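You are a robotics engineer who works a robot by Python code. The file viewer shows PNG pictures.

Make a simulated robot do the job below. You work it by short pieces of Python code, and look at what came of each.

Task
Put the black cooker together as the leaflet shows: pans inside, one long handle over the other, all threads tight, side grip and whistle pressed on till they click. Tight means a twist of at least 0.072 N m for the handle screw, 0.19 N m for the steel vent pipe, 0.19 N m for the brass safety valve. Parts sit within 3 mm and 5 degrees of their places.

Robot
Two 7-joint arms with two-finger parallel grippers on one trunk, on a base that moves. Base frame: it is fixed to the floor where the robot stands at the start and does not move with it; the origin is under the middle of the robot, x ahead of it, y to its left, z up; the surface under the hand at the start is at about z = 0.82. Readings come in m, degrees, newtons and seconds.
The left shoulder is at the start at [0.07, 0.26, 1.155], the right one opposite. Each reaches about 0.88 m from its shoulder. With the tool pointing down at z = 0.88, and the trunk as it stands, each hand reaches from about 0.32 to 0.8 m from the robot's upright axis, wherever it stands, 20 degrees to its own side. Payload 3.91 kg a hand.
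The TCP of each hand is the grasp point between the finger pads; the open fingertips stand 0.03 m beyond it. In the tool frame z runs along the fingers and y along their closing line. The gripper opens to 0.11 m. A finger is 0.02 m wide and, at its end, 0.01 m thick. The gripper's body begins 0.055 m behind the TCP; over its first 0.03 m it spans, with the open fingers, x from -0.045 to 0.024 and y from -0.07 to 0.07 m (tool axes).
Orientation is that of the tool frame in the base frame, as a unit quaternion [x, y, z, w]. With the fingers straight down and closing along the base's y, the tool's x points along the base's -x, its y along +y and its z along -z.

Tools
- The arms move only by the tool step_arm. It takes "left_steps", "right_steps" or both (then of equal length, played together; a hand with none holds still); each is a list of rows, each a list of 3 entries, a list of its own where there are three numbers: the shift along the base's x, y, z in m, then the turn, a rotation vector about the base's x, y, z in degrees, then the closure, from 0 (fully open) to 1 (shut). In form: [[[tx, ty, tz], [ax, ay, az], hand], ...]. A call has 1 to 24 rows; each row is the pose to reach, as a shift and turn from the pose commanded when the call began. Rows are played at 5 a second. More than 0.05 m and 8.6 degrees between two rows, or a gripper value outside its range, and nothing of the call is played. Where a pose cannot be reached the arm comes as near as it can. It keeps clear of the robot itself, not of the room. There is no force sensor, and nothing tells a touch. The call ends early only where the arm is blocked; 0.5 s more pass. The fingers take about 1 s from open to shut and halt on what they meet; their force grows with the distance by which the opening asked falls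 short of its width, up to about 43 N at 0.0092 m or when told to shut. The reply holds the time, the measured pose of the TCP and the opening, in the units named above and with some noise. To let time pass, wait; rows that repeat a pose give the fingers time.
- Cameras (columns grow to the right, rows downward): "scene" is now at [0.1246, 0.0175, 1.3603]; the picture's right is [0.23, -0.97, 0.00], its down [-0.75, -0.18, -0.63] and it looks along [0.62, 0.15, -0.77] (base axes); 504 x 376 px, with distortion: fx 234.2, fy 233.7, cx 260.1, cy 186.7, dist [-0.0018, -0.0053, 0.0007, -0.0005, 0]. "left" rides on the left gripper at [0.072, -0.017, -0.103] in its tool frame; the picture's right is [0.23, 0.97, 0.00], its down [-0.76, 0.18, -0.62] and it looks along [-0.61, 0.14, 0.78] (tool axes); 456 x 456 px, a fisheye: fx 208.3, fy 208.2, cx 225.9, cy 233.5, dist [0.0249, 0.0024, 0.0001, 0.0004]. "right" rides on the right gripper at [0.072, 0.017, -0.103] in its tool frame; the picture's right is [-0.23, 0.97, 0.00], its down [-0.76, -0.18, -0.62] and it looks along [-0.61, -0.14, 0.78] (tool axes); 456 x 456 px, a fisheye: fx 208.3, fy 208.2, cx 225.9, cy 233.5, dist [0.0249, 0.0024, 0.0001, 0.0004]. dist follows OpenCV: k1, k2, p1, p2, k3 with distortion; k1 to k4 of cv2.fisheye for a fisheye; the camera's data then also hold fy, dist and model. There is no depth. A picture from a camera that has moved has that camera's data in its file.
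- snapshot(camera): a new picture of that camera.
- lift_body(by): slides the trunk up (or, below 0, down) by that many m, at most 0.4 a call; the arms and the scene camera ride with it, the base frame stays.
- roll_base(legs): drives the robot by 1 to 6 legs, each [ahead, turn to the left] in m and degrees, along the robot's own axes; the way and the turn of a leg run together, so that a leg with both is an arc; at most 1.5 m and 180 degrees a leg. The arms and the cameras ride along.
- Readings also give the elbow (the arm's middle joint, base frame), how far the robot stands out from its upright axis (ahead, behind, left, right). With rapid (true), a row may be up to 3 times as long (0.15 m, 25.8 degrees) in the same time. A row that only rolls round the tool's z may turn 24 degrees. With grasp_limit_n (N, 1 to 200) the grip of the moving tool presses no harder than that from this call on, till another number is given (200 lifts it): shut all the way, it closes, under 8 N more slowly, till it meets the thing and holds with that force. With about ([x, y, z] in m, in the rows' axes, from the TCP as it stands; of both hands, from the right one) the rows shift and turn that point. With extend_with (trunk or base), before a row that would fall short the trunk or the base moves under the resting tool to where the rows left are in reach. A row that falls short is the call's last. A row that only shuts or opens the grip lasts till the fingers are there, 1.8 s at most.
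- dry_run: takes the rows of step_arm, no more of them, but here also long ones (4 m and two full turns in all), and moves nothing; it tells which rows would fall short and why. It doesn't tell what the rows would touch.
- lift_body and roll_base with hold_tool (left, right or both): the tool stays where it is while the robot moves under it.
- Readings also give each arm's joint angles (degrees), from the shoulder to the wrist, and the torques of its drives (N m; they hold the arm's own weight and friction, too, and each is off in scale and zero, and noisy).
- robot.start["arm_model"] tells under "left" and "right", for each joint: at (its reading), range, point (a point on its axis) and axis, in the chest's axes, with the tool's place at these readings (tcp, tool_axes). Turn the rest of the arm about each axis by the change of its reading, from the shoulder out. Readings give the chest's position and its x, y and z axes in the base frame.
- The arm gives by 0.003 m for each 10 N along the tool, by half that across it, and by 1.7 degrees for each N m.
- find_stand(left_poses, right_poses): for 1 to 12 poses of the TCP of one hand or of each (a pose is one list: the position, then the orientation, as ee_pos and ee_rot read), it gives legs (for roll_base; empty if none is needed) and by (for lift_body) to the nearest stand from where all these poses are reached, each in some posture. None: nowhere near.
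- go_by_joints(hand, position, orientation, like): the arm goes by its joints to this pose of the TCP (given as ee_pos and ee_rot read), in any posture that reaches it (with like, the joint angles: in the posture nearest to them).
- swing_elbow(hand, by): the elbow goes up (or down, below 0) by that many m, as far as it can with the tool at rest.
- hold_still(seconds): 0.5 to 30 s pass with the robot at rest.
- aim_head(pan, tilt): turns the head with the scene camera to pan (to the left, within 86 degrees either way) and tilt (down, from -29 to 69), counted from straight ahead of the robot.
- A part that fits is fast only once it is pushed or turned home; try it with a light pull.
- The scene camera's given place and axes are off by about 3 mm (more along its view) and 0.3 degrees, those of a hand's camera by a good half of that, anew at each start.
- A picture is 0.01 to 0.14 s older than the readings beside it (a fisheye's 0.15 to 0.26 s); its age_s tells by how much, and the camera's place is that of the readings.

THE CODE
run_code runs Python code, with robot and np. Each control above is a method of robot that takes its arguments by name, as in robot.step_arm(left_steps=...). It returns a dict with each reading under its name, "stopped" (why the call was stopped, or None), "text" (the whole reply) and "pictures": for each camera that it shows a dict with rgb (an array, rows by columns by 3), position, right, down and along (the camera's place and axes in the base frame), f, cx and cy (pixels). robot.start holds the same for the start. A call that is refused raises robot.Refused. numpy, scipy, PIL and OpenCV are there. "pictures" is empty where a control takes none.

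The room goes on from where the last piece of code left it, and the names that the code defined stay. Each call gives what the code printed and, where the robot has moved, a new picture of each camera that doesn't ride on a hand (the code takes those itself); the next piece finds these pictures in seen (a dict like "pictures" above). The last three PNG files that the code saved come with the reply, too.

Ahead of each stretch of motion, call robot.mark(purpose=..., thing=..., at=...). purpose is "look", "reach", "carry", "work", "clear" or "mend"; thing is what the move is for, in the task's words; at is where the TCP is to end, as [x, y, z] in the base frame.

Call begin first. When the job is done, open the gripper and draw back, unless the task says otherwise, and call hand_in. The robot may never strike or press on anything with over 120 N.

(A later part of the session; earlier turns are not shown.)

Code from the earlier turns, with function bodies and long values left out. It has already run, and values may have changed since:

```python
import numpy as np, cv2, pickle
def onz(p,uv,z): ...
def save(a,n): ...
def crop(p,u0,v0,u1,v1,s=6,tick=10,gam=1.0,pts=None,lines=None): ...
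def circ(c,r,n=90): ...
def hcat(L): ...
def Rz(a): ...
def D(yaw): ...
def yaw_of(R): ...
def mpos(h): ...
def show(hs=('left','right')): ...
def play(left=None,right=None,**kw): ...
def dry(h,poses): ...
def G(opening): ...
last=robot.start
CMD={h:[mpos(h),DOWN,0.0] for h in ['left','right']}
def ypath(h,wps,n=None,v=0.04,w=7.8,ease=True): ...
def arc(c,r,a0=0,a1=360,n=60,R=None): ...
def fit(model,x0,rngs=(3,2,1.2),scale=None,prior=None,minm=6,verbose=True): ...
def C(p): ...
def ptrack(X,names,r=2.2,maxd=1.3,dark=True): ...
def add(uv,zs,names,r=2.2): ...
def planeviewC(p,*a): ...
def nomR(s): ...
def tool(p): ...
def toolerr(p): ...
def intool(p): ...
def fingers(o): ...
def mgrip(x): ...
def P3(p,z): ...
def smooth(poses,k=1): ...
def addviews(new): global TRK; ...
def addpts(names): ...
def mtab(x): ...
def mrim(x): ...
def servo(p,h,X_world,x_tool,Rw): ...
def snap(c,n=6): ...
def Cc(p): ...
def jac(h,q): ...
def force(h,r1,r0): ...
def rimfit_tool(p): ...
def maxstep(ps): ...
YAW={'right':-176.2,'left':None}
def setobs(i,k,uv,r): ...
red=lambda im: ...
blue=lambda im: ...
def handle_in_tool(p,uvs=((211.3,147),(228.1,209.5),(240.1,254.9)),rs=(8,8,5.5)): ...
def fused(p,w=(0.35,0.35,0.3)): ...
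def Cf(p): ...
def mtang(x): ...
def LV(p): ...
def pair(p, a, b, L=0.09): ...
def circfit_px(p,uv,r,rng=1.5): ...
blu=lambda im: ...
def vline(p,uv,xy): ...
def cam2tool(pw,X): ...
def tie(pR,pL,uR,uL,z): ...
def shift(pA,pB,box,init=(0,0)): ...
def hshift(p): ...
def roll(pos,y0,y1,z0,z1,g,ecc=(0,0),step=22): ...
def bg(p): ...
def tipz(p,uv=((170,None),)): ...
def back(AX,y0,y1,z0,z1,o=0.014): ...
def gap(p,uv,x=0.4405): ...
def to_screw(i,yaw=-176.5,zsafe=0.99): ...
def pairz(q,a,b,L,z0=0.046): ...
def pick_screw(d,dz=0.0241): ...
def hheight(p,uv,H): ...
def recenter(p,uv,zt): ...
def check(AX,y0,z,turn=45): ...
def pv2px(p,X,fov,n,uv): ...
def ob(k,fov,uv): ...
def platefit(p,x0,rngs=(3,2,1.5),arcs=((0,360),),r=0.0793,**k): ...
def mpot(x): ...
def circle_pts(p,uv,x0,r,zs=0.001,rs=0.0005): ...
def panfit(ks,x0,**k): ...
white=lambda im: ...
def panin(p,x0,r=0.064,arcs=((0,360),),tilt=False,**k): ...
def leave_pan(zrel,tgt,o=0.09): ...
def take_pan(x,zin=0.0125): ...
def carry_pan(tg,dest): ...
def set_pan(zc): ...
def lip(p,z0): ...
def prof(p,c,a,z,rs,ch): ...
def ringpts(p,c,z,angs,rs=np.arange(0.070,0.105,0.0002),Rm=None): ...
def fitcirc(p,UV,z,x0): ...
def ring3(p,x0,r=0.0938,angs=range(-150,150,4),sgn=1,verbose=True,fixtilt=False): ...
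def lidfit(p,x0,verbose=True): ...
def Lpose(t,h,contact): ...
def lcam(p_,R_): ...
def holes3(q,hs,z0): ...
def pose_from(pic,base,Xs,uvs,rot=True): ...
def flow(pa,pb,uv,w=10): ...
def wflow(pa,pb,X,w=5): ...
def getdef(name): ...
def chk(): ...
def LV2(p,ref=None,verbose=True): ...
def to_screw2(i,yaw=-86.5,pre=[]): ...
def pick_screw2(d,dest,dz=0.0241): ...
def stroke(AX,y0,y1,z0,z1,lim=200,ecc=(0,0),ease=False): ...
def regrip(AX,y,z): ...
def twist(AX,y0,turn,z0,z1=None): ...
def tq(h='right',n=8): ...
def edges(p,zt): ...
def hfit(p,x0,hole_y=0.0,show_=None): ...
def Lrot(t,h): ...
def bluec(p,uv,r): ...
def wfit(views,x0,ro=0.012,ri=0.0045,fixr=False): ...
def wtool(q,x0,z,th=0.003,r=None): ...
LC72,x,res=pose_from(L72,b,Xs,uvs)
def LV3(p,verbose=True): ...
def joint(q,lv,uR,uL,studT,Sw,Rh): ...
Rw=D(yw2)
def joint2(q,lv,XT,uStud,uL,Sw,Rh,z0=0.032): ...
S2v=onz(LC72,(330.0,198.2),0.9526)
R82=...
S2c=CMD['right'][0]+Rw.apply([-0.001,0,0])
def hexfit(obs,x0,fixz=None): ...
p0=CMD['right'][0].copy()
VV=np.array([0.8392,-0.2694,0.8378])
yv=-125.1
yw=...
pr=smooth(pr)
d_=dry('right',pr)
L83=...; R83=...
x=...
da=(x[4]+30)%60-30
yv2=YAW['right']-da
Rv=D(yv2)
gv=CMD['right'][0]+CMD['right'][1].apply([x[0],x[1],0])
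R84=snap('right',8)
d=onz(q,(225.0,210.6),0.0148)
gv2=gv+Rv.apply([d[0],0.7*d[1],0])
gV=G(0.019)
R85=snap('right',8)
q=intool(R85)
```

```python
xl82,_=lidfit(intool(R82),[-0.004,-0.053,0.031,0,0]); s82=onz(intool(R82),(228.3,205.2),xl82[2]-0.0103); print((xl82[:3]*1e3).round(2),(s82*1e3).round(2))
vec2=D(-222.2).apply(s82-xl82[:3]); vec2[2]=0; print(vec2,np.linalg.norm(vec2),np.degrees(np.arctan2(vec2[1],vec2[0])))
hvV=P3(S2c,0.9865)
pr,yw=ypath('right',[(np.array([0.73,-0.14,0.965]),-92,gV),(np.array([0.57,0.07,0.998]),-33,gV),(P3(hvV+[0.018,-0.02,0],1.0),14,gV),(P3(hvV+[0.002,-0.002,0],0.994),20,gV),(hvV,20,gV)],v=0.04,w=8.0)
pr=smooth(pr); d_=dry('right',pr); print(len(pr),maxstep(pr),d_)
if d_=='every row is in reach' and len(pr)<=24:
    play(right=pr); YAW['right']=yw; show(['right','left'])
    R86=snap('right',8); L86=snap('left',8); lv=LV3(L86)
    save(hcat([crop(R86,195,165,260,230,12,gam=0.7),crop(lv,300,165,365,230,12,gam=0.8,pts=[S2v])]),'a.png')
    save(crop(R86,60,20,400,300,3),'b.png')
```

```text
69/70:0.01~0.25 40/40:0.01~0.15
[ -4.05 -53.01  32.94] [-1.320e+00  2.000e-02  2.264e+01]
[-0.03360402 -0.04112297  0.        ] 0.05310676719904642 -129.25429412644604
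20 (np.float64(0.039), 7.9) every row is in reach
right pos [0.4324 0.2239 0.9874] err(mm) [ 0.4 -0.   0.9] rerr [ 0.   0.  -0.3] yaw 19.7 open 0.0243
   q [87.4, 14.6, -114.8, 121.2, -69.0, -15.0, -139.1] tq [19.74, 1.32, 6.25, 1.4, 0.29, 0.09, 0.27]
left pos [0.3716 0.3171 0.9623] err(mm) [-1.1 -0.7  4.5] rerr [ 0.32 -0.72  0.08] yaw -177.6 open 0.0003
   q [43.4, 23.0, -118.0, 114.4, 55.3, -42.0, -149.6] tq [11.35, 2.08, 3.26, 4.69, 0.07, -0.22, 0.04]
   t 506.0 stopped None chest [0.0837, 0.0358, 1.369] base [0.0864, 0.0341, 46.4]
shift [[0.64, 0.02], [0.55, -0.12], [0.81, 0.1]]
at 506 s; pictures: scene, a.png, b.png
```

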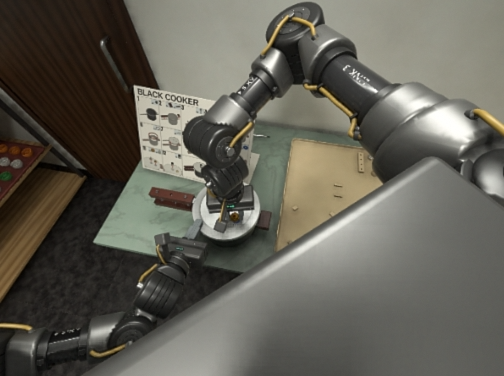

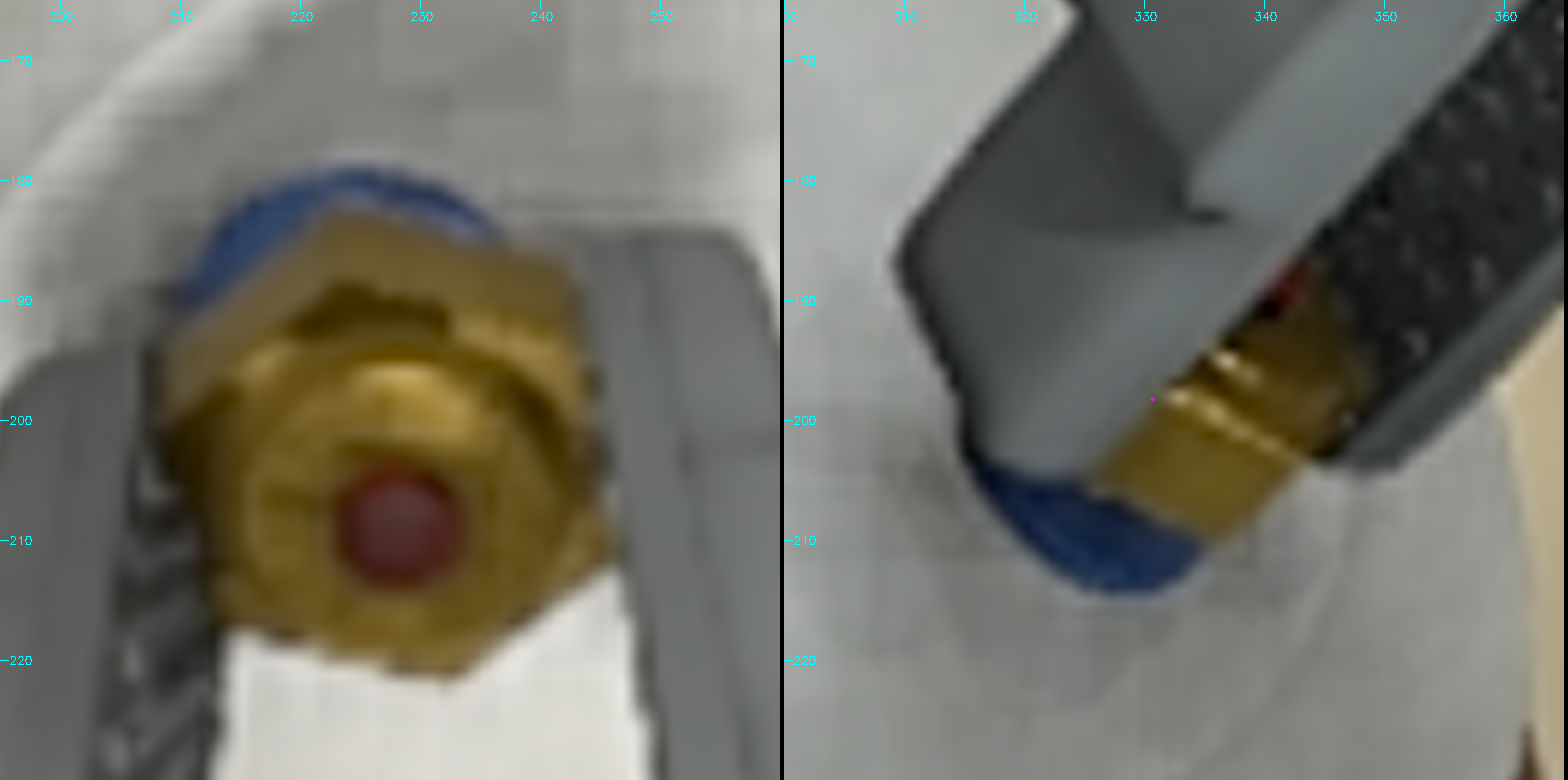

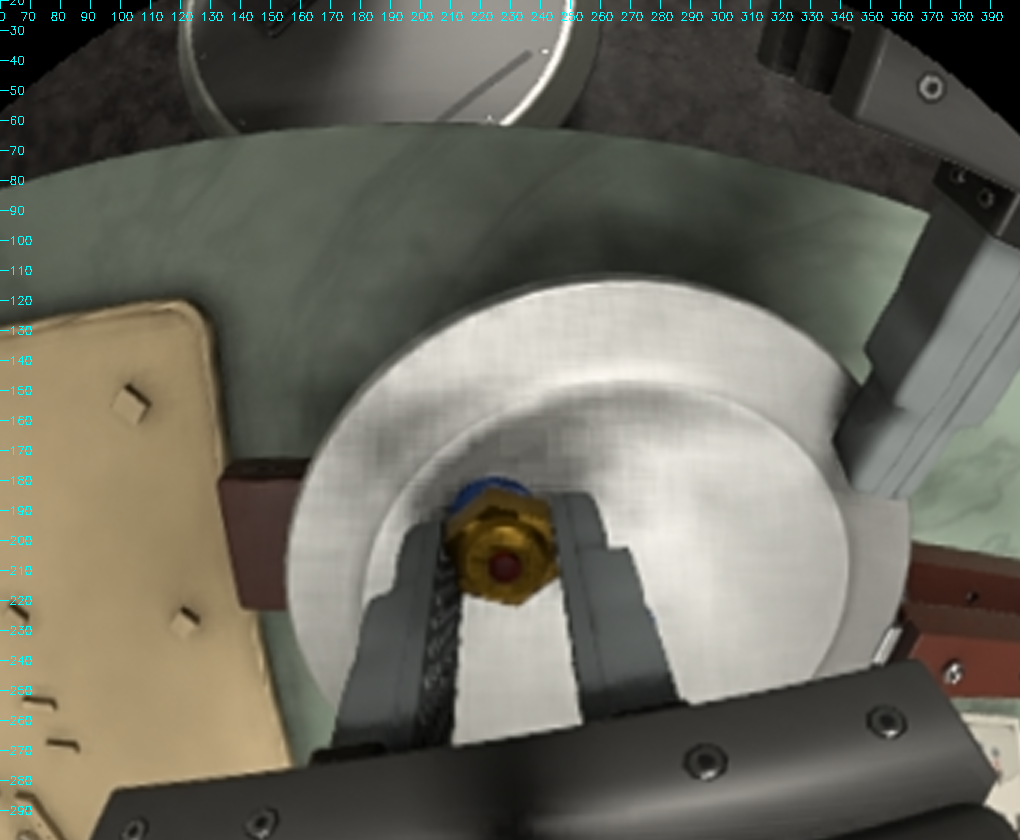

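```python
q=intool(R86); Rc_=D(19.8)
x0=np.r_[Rc_.inv().apply(-vec2)[:2],0.0455]
def model(x):
    return [(q,)+arc(x[:3]+[0,0,0.0015],0.1005,-120,-50,30),(q,)+arc(x[:3]+[0,0,0.0015],0.1005,72,95,15),(q,)+arc(x[:3]+[0,0,0.0015],0.1005,-50,40,40)+(dict(sign=1,ref=x[:3]),),(q,)+arc(x[:3],0.0769,60,125,20)]
xl=fit(model,x0,rngs=(5,3,1.5),minm=4); sT=xl+Rc_.inv().apply(vec2); print('lid',(xl*1e3).round(2),'stud',(sT*1e3).round(2))
Ls=[m[1] for m in model(xl)]
zw=xl[2]
xw=fit(lambda x:[(q,)+arc(np.r_[x[:2],zw],0.012,-62,28,24)],np.array([0,-0.002]),rngs=(3,2,1.2),minm=3); print('washer',(xw*1e3).round(2))
# washer against stud in the left view (L83)
l83=LV3(L83); 
def m2(x):
    a=np.degrees(np.arctan2(*(x[:2]-l83['position'][:2])[::-1])); c=np.r_[x[:2],0.9448]
    return [(l83,)+arc(c,0.012,a+35,a+95,14),(l83,)+arc(c,0.012,a-95,a-35,14),(l83,)+arc(c-[0,0,0.0025],0.012,a+110,a+250,24)]
xw2=fit(m2,S2v[:2].copy(),rngs=(3,2,1.2),minm=3); Sb=onz(LC72,(324.9,204.0),0.9423); print('washer-stud top',((xw2-S2v[:2])*1e3).round(2),'washer-stud base',((xw2-Sb[:2])*1e3).round(2))
a=np.radians(60*np.arange(7)); hexT=np.c_[0.01443*np.cos(a),0.01443*np.sin(a),np.zeros(7)]
def hexL(sT,z): return S2v+Rc_.apply(hexT+[0,0,z]-(sT-[0,0,0.0103]))
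save(hcat([crop(q,150,100,375,260,4,lines=Ls+[circ(np.r_[xw,zw],0.012)]),crop(lv,310,175,360,225,13,gam=0.8,lines=[hexL(sT,0.0197),hexL(sT,0.0315)])]),'a.png')
```

```text
24/30:-0.07~0.51 14/15:-0.19~0.32 7/40:0.20~0.10 19/20:-0.01~0.23
lid [-47.72  24.63  43.87] stud [-2.17 -2.67 43.87]
22/24:0.02~0.18
washer [-1.41 -2.55]
shift [[0.07, 0.29], [-0.03, 0.2], [0.12, 0.35]]
14/14:0.05~0.17 14/14:0.19~0.07 24/24:0.11~0.12
washer-stud top [ 0.33 -0.1 ] washer-stud base [-0.5   1.03]
at 506 s; pictures: a.png
```

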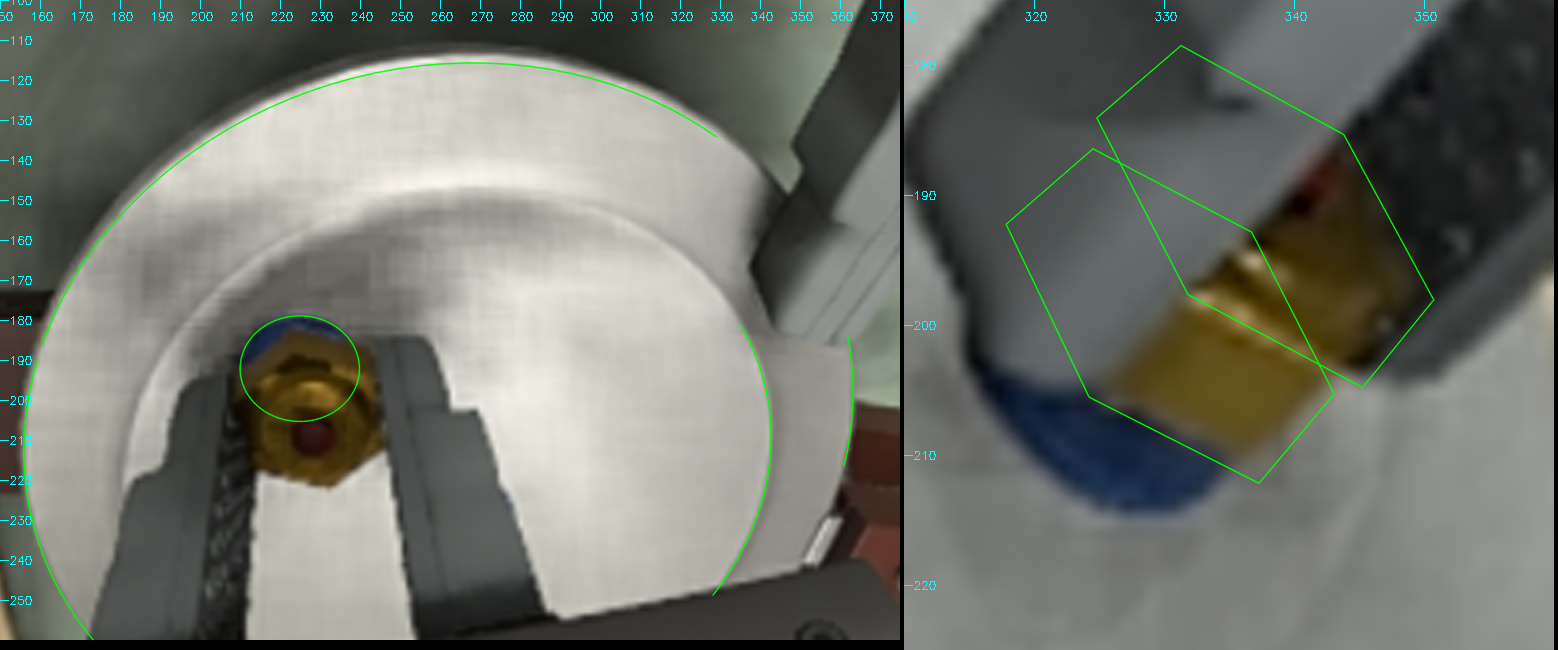

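```python
def lidfit2(q,x0,arcs=((-120,-50),(-50,40),(72,95)),parcs=((60,125),)):
    def model(x):
        return [(q,)+arc(x[:3]+[0,0,0.0015],0.1005,a,b,int((b-a)/2.5))+(dict(sign=-1,ref=x[:3]),) for a,b in arcs]+[(q,)+arc(x[:3],0.0769,a,b,int((b-a)/3)) for a,b in parcs]
    x=fit(model,np.array(x0,float),rngs=(5,3,1.5),minm=4); return x,[m[1] for m in model(x)]
xl,Ls=lidfit2(q,x0); sT=xl+Rc_.inv().apply(vec2); print('lid',(xl*1e3).round(2),'stud',(sT*1e3).round(2))
zw=xl[2]
xw=fit(lambda x:[(q,)+arc(np.r_[x[:2],zw],0.012,-62,28,24)],np.array([0,-0.002]),rngs=(3,2,1.2),minm=3); print('washer',(xw*1e3).round(2))
save(hcat([crop(q,150,100,375,260,4,lines=Ls+[circ(np.r_[xw,zw],0.012)]),crop(lv,310,175,360,225,13,gam=0.8,lines=[hexL(sT,0.0197),hexL(sT,0.0315)])]),'a.png')
```

```text
21/28:0.01~0.39 36/36:-0.02~0.47 8/9:0.04~0.42 21/21:0.09~0.30
lid [-46.41  24.87  44.31] stud [-0.87 -2.44 44.31]
23/24:-0.01~0.28
washer [-1.6 -2.7]
at 506 s; pictures: a.png
```

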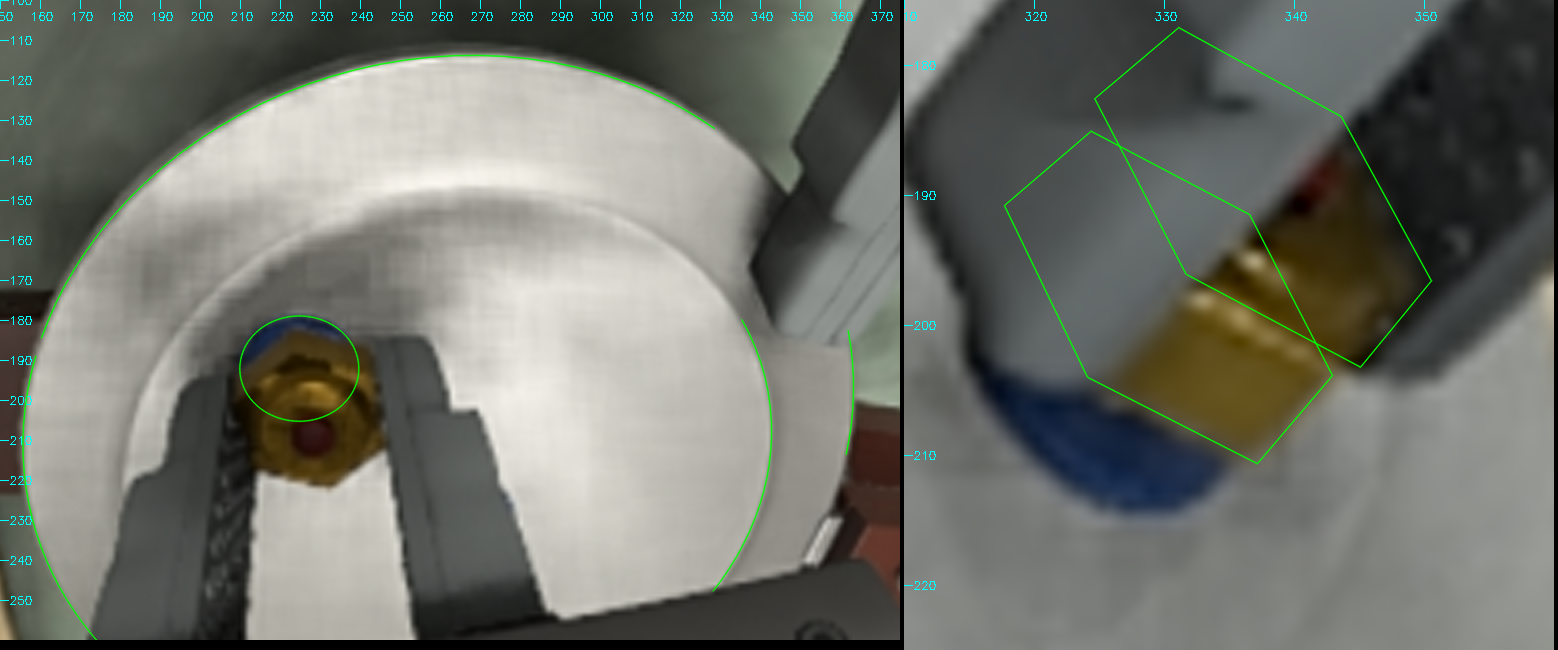

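```python
Rv=CMD['right'][1]; p0=CMD['right'][0].copy(); p1=p0+Rv.apply([-0.0013,-0.0025,0])
play(right=[(P3(p0+0.65*(p1-p0),0.986),Rv,gV),(P3(p1,0.9852),Rv,gV)]); r0=last
R87=snap('right',8); L87=snap('left',8); q=intool(R87); lv=LV3(L87)
xl2,_=lidfit2(q,xl+[0.0013,0.0025,-0.0013]); sT2=xl2+Rc_.inv().apply(vec2); print('stud',(sT2*1e3).round(2))
xw=fit(lambda x:[(q,)+arc(np.r_[x[:2],xl2[2]],0.012,-55,35,24)],np.array([0,0.]),rngs=(3,2,1.2),minm=3); print('washer',(xw*1e3).round(2))
save(hcat([crop(q,195,165,260,230,10,gam=0.7,lines=[circ(np.r_[xw,xl2[2]],0.012)]),crop(lv,310,175,360,225,13,gam=0.8,lines=[hexL(sT2,0.0197),hexL(sT2,0.0315)])]),'a.png')
```

```text
shift [[0.46, 0.11], [0.32, -0.03], [0.44, 0.19]]
21/28:-0.01~0.51 36/36:-0.00~0.36 8/9:0.14~0.44 21/21:-0.01~0.31
stud [ 0.22 -0.05 43.03]
24/24:-0.00~0.10
washer [-0.58 -0.18]
at 507 s; pictures: scene, a.png
```

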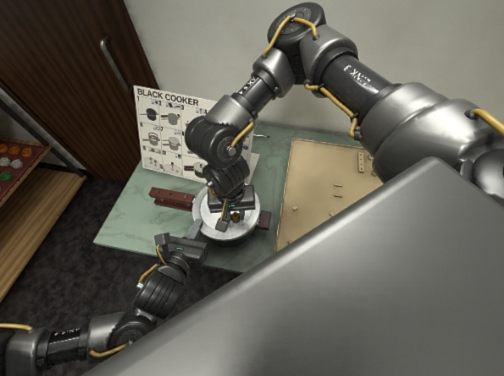

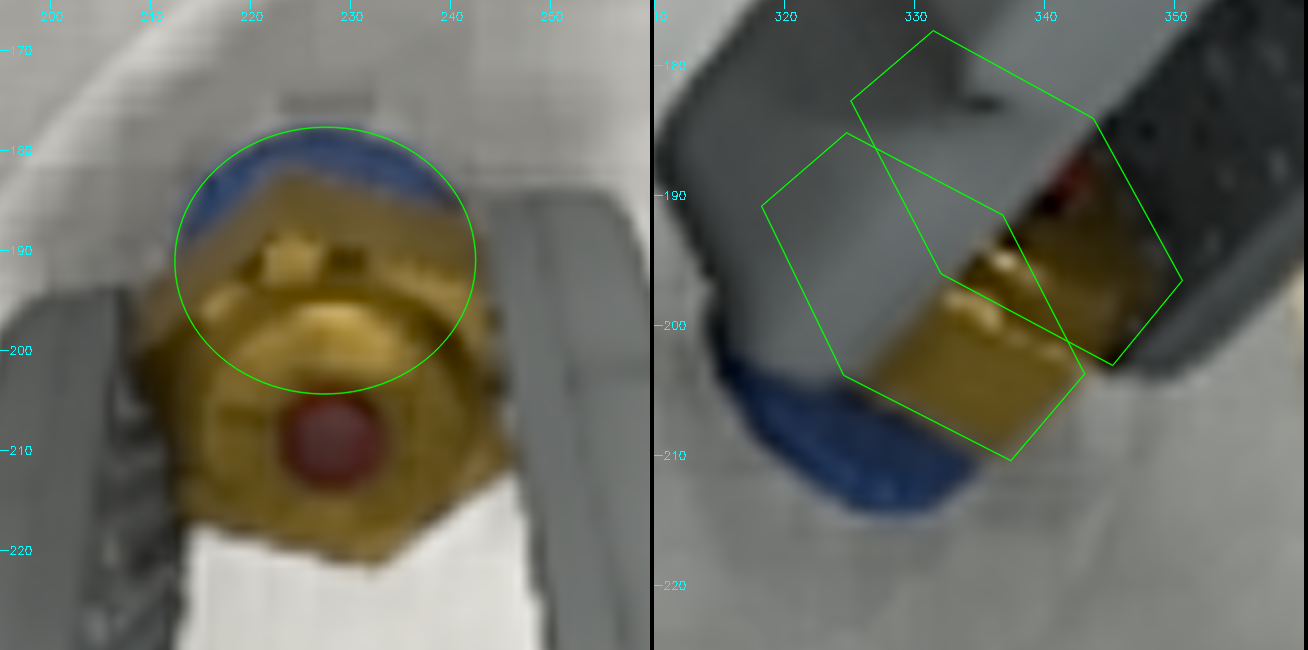

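```python
p1=p1+Rv.apply([-0.0002,-0.0001,0])
for zz in ((0.9838,0.9824,0.9814),(0.9800,),(0.9787,)):
    play(right=[(P3(p1,z),Rv,gV) for z in zz]); F=force('right',last,r0)
    R88=snap('right',5); q=intool(R88); xl3,_=lidfit2(q,[xl2[0],xl2[1],xl2[2]-(0.9852-zz[-1])]); print(zz[-1],mpos('right'),F,'lid z',round(xl3[2]*1e3,2),(xl3-xl2)[:2].round(4))
    if F[2]<-2.5 or last['stopped']: break
L88=snap('left',6); lv=LV3(L88); sT3=xl3+Rc_.inv().apply(vec2)
save(hcat([crop(q,195,165,260,230,10,gam=0.7),crop(lv,310,175,360,225,13,gam=0.8,lines=[hexL(sT3,0.0197),hexL(sT3,0.0315)])]),'a.png')
```

```text
21/28:-0.10~0.46 36/36:0.01~0.41 8/9:0.09~0.39 20/21:0.04~0.34
0.9814 [0.4338 0.2231 0.9818] [ 1.5  1.6 -2.7] lid z 40.05 [-0.0003  0.0009]
shift [[0.21, 0.01], [0.16, 0.0], [0.34, 0.06]]
at 508 s; pictures: scene, a.png
```

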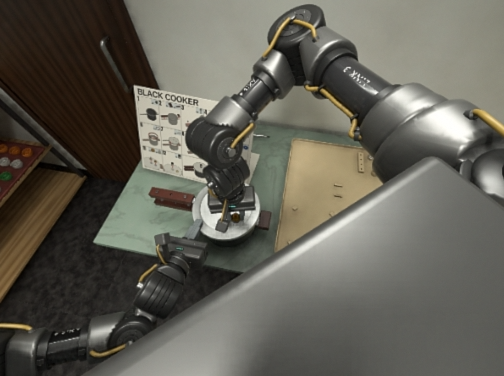

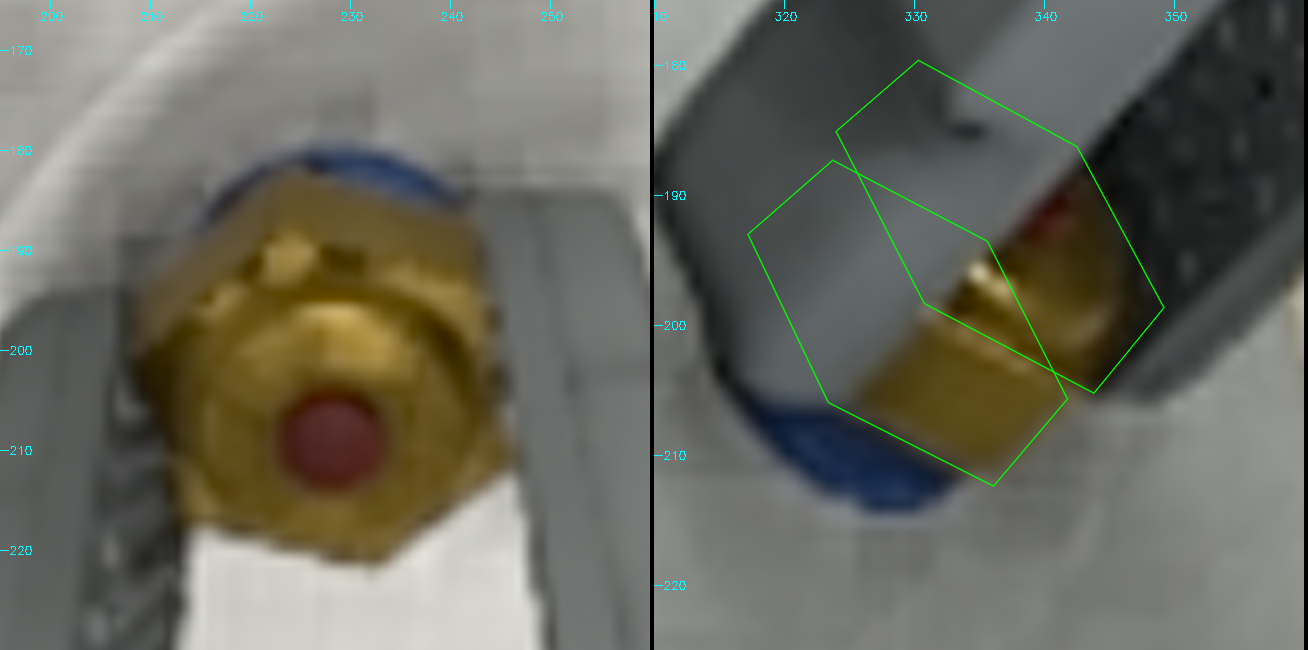

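```python
robot.mark(purpose='work',thing='brass safety valve',at=P3(p1,0.976).tolist())
AX=p1+Rv.apply([0.0002,-0.0003,0])
prr=roll(AX,20,-280,0.9812,0.9802,gV); d_=dry('right',prr); print(d_)
if d_=='every row is in reach':
    play(right=prr); YAW['right']=-280; show(['right']); print(force('right',last,r0))
    R89=snap('right',6); L89=snap('left',6); lv=LV3(L89)
    save(hcat([crop(R89,195,165,260,230,10,gam=0.7),crop(lv,305,175,360,230,12,gam=0.8)]),'a.png'); save(crop(R89,60,20,400,300,3),'b.png')
```

```text
every row is in reach
right pos [0.4323 0.2223 0.9784] err(mm) [-1.9  0.7 -1.8] rerr [-0.24  0.1  -0.14] yaw 79.9 open 0.0243
   q [85.1, 15.7, -112.2, 120.9, -71.9, -15.7, 160.0] tq [19.71, 1.81, 6.0, 1.59, -0.39, 0.41, 0.3]
   t 510.9 stopped None chest [0.0849, 0.0351, 1.3649] base [0.0865, 0.0341, 46.4]
[ 0.6 -2.   1.5]
shift [[-0.15, 0.48], [-0.61, 0.66], [0.15, 0.4]]
at 511 s; pictures: scene, a.png, b.png
```

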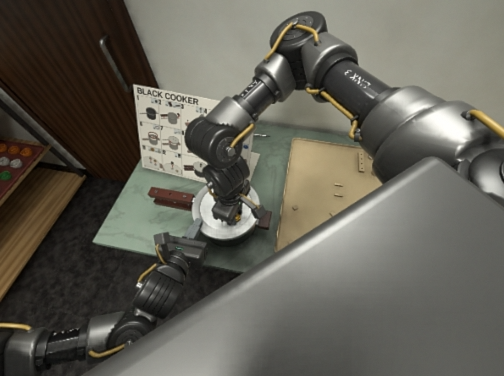

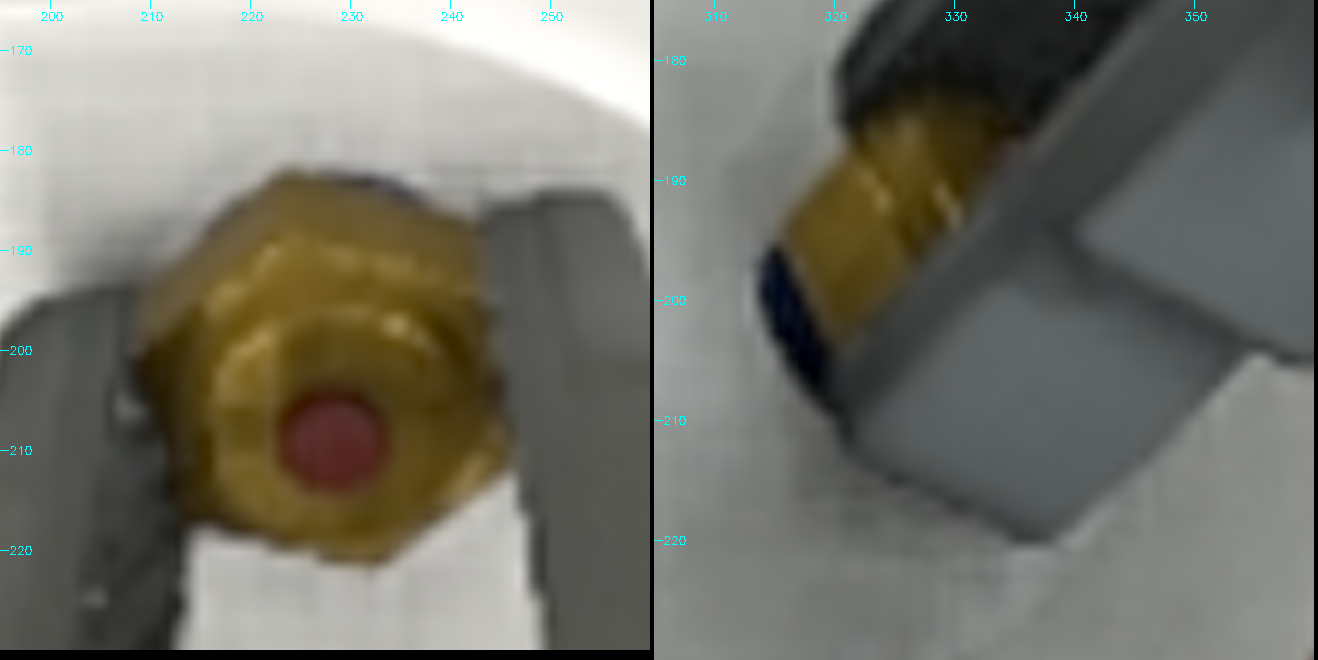

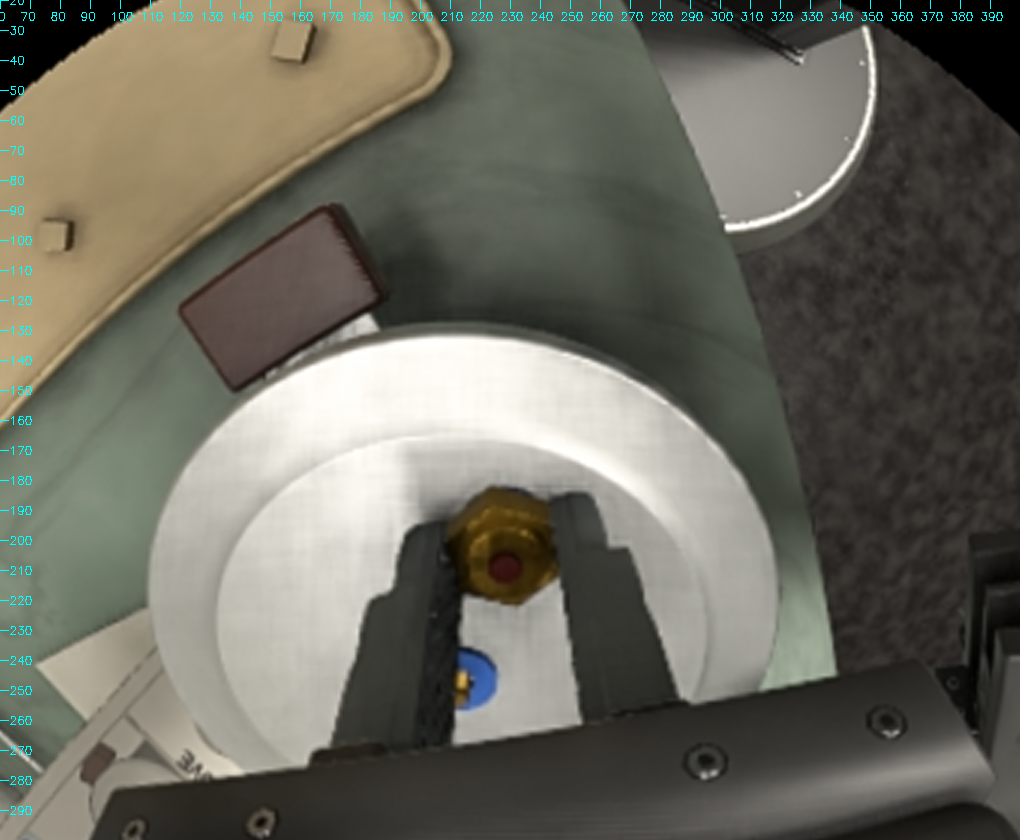

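```python
q=intool(R89); Rq=D(-280.1)
xl4,Ls=lidfit2(q,np.r_[Rq.inv().apply(-vec2)[:2],0.037],arcs=((-115,-45),(-20,40),(40,100)),parcs=((-120,-40),)); print((xl4*1e3).round(2),((xl4+Rq.inv().apply(vec2))*1e3).round(2))
def nutL(p,x0,zbot0,yaw):
    pass
lv=LV3(L89)
Rq=D(-280.1)
Ls2=[S2v+Rq.apply(hexT+[0,0,z]-[0,0,xl4[2]-0.0103]) for z in (0.0197,0.0315)]
save(hcat([crop(q,100,110,330,280,4,lines=Ls),crop(lv,305,175,360,230,12,gam=0.8,lines=Ls2)]),'a.png')
```

```text
21/28:-0.02~0.33 24/24:0.07~0.17 24/24:-0.10~0.44 23/26:-0.10~0.18
[-48.02 -24.88  37.64] [-1.64  0.99 37.64]
shift [[-0.15, 0.48], [-0.61, 0.66], [0.15, 0.4]]
at 511 s; pictures: a.png
```

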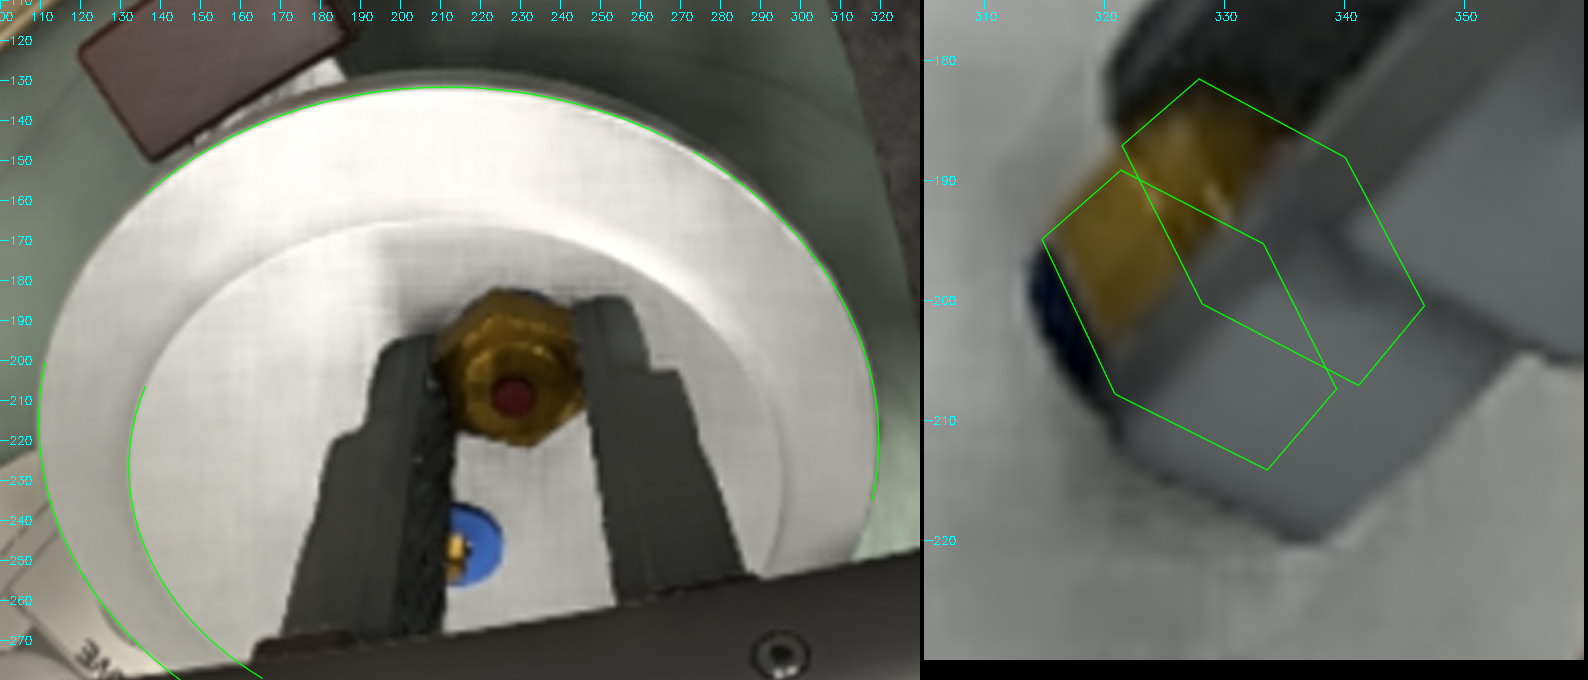

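```python
def backn(AX,y0,y1,z0,z1,o=0.035):
    p=CMD['right'][0].copy(); R_=CMD['right'][1]
    play(right=[(p,R_,G(o))]+[(P3(AX,z0),R_,G(o))]+roll(AX,y0,y1,z0,z1,G(o),step=23.5)); YAW['right']=y1
    print('back',mpos('right'),last['right_opening'],'tq7',last['right_joint torques'][6],last['clock'])
AX=AX+np.array([-0.0006,0.0005,0])
backn(AX,-280,20,0.9798,0.9795)
R90=snap('right',6); L90=snap('left',6); lv=LV3(L90); q=intool(R90)
xl5,_=lidfit2(q,[xl3[0],xl3[1],0.0375]); print((xl5*1e3).round(2),((xl5+Rc_.inv().apply(vec2))*1e3).round(2))
save(hcat([crop(q,190,170,265,235,12,gam=0.7,pts=[[0,0,0.015]]),crop(lv,305,175,360,230,14,gam=0.8)]),'a.png')
```

```text
back [0.4334 0.2218 0.9784] 0.0354 tq7 0.23 514.6
shift [[-0.29, 0.25], [-0.64, 0.67], [-0.12, 0.19]]
16/28:-0.11~0.45 35/36:-0.05~0.40 9/9:-0.07~0.39 19/21:0.04~0.14
[-45.44  31.04  37.52] [ 0.11  3.73 37.52]
at 515 s; pictures: scene, a.png
```

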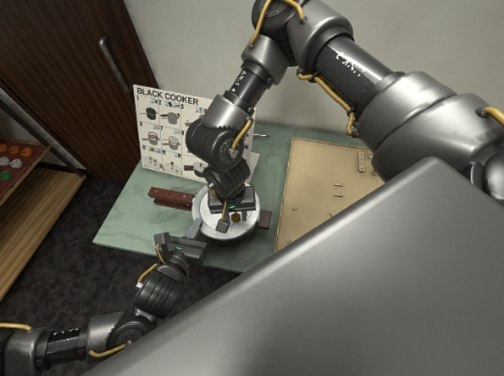

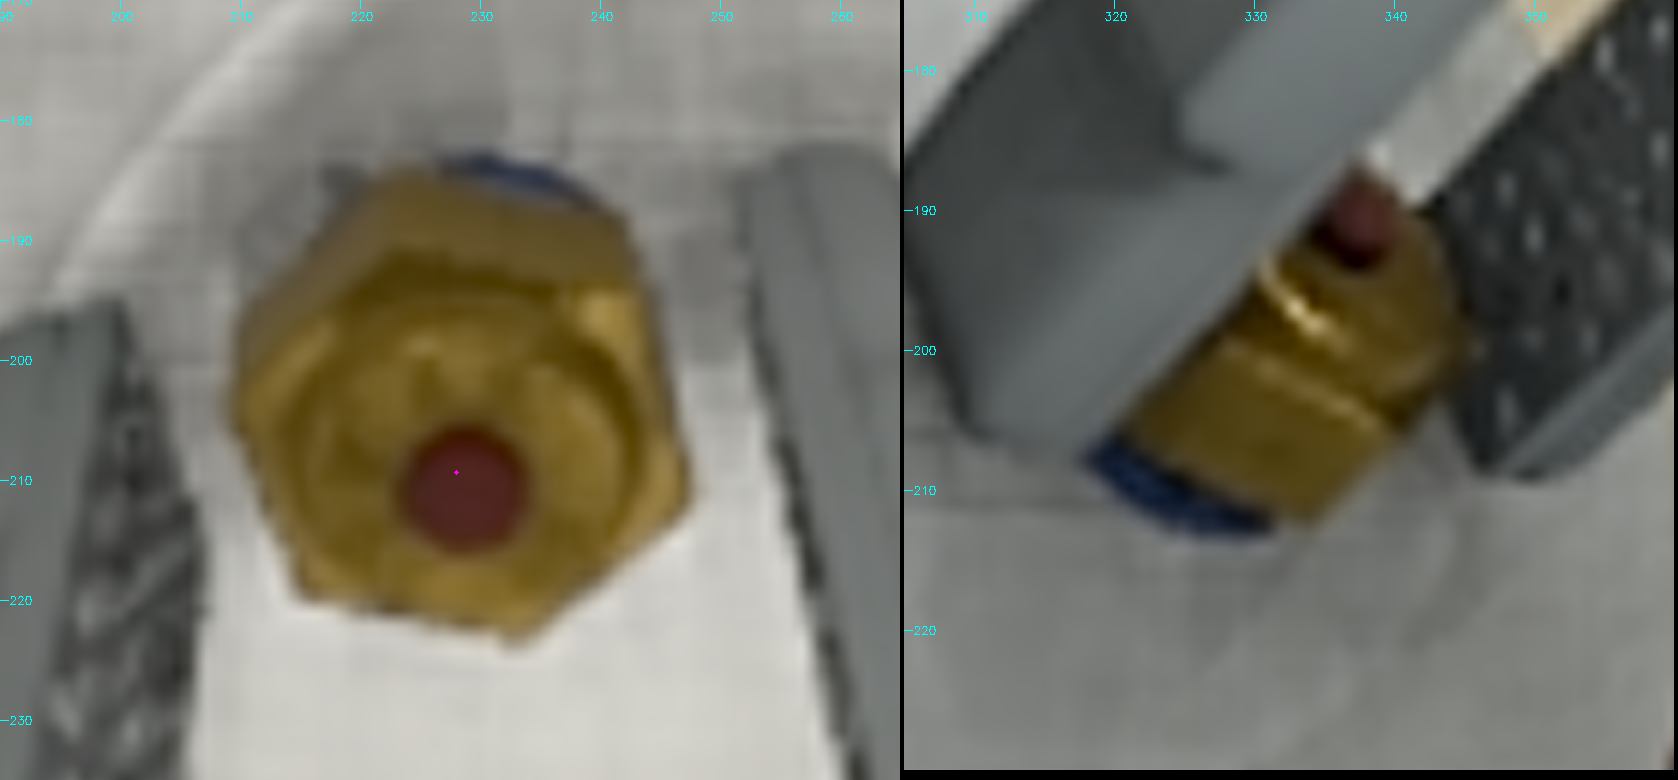

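```python
xl5,Ls=lidfit2(q,[xl3[0]-0.001,xl3[1],0.0375],arcs=((-110,-75),(-45,40),(72,95))); print((xl5*1e3).round(2))
xh=hexfit([(q,[(222.5,191.2),(209.0,203.8),(215,220),(233,224.3),(247.8,211.8),(243.4,194.3)])],[0,0,0.0197,0.0144,0],fixz=0.0197)
c_=np.r_[xh[:2],0]; hx=Rz(xh[4]).apply(hexT)
Ls+=[c_+hx+[0,0,0.0197],c_+hx+[0,0,0.0315],circ(c_+[0,0,0.015],0.0033),circ(c_+[0,0,0.0375],0.012)]
save(crop(q,140,100,380,270,6,lines=Ls),'a.png')
save(crop(q,190,170,265,235,12,gam=0.7,lines=Ls[-4:]),'b.png')
save(hcat([crop(p,50,100,200,200,6) for p in (L88,L90)]),'c.png')
```

```text
6/14:-0.46~0.63 33/34:-0.06~0.29 9/9:-0.08~0.41 19/21:0.13~0.21
[-45.49  31.23  37.82]
c [-0.0019 -0.      0.6319] AF 24.8 corner angle 57.0 rms 0.43
at 515 s; pictures: a.png, b.png, c.png
```

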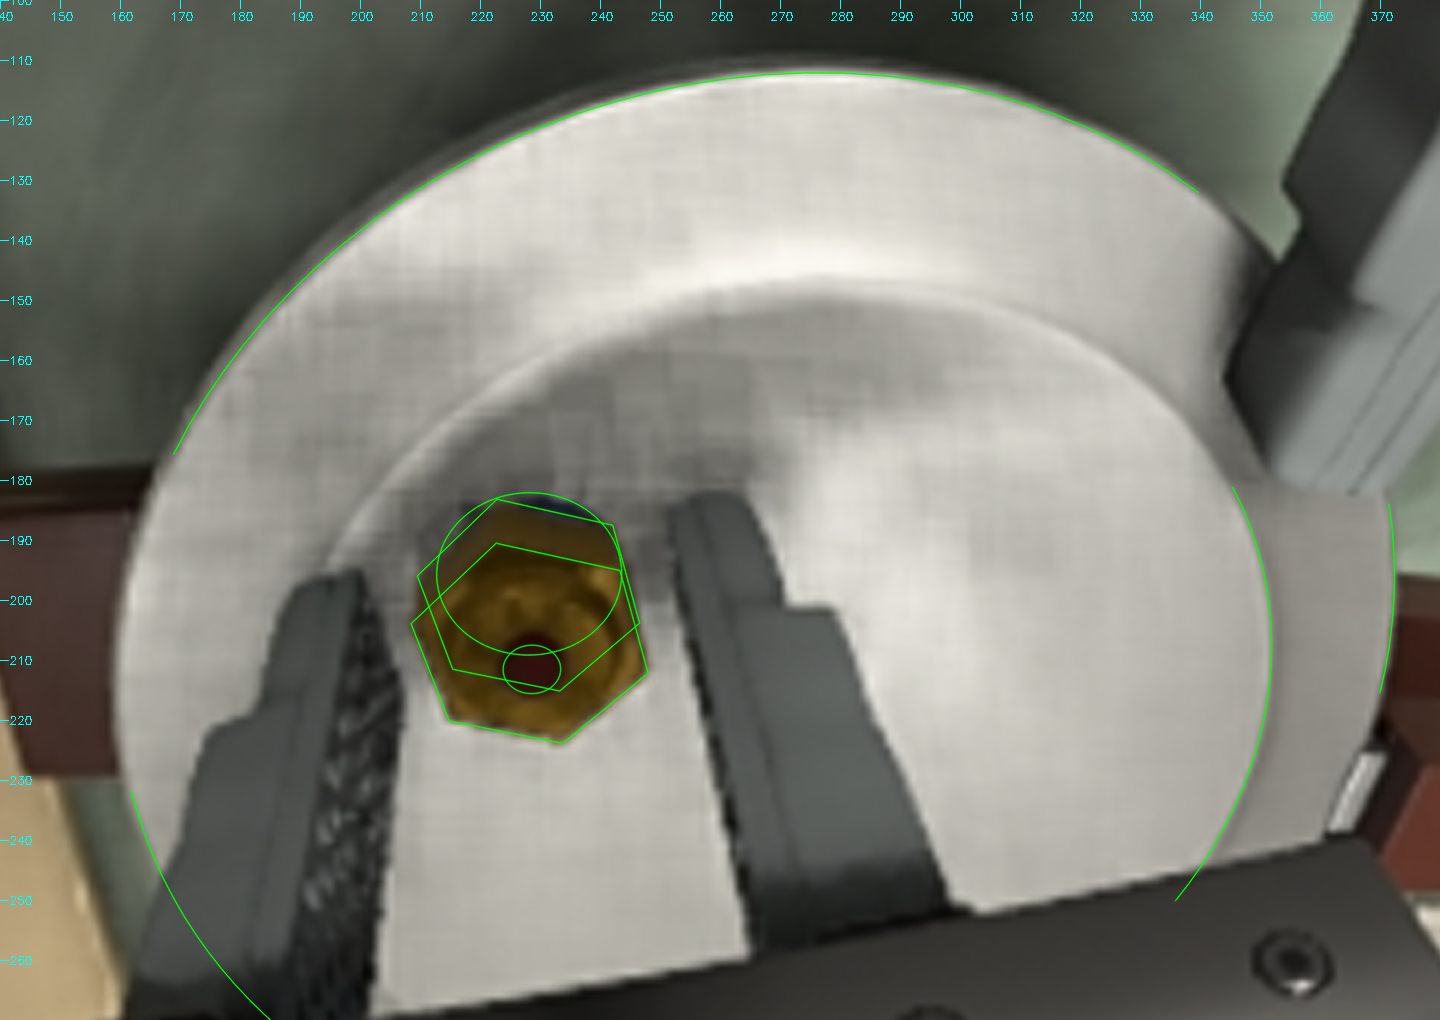

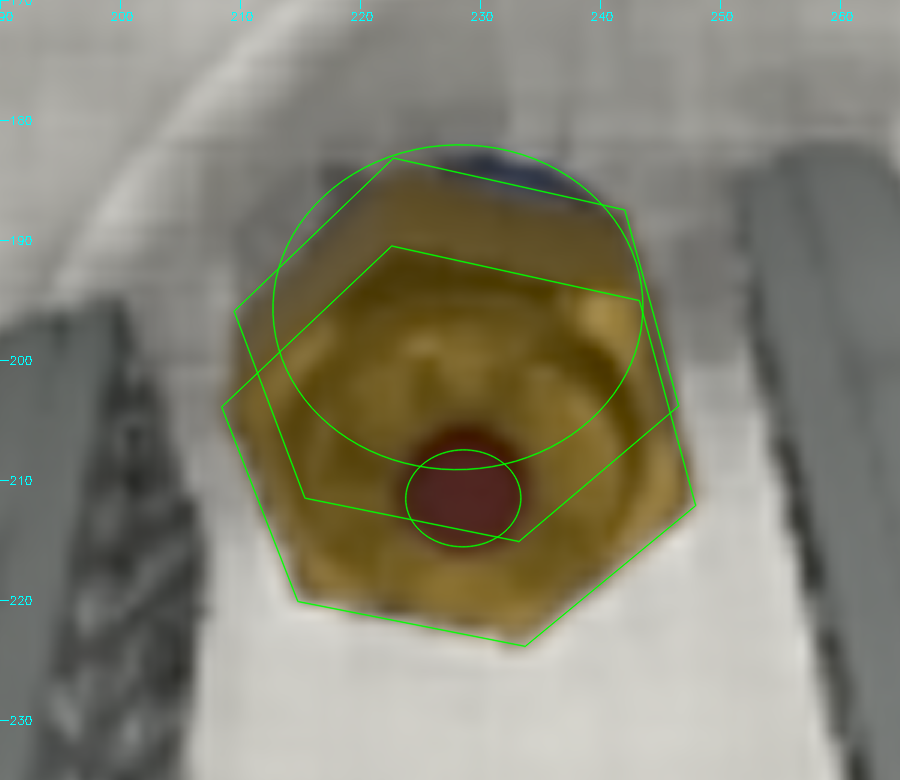

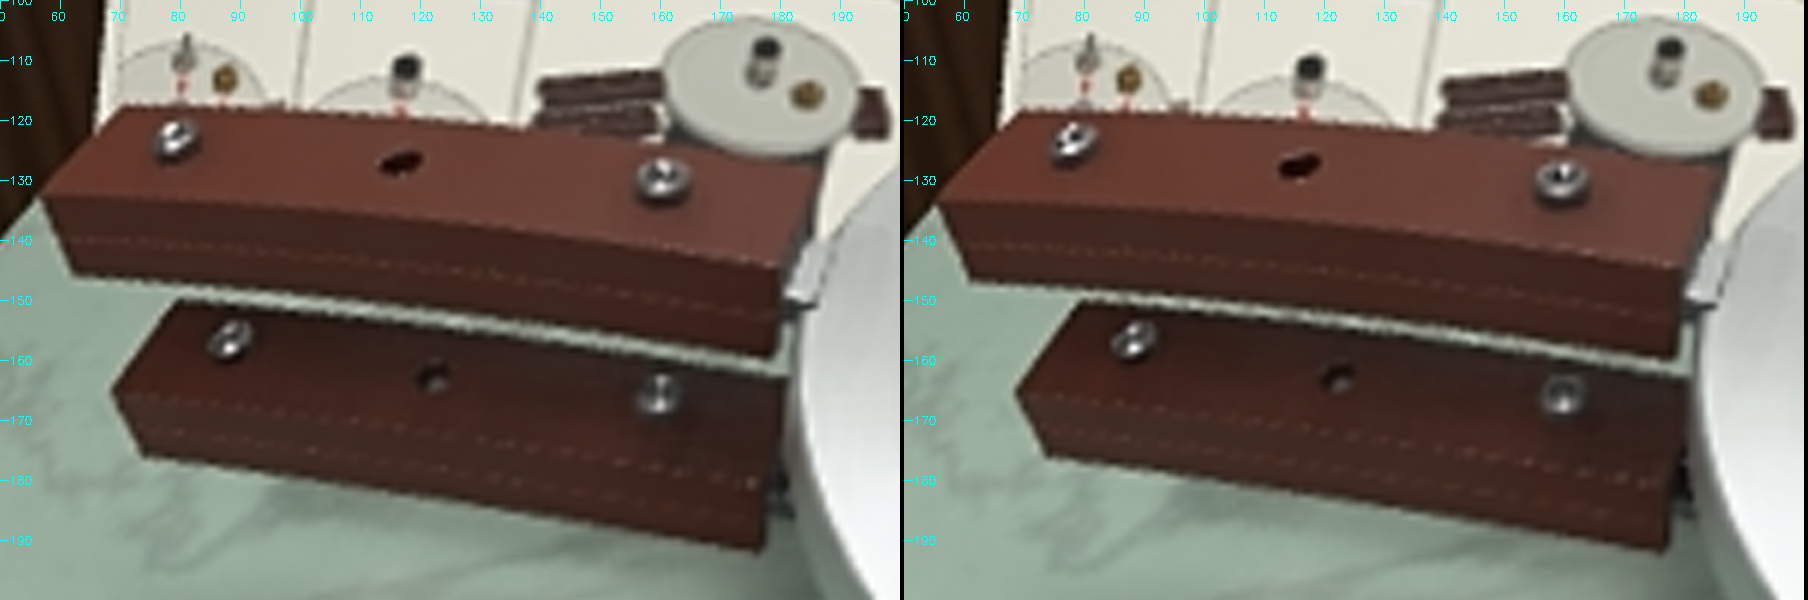

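```python
show(['right']); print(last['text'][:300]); print(R90['age_s'],R90['cmd'][1].as_rotvec(degrees=True),yaw_of(R90['read'][1]),yaw_of(tool(R90)[1]))
R91=snap('right',6); q=intool(R91); print(yaw_of(tool(R91)[1]))
xl5,Ls=lidfit2(q,[xl3[0]-0.001,xl3[1],0.0375],arcs=((-110,-75),(-45,40),(72,95))); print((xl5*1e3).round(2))
print(getdef('snap'))
save(hcat([crop(p,190,170,265,235,10,gam=0.7) for p in (R90,R91)]),'a.png')
```

```text
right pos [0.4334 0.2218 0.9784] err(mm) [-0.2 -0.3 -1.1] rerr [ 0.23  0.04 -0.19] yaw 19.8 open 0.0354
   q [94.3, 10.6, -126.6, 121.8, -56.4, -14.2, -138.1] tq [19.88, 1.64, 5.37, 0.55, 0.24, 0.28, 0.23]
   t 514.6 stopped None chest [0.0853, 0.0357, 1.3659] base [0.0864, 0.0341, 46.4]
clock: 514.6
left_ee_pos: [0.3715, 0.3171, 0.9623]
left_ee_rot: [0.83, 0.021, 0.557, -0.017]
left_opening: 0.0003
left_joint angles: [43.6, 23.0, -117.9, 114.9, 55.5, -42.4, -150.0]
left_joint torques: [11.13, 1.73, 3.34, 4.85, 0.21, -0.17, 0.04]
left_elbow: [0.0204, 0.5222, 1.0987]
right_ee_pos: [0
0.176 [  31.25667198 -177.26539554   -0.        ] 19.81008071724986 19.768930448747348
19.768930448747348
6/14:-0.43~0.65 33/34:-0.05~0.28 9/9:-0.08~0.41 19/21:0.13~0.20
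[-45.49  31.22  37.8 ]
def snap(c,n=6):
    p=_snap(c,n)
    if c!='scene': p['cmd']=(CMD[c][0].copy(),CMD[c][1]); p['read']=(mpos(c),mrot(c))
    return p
at 515 s; pictures: a.png
```

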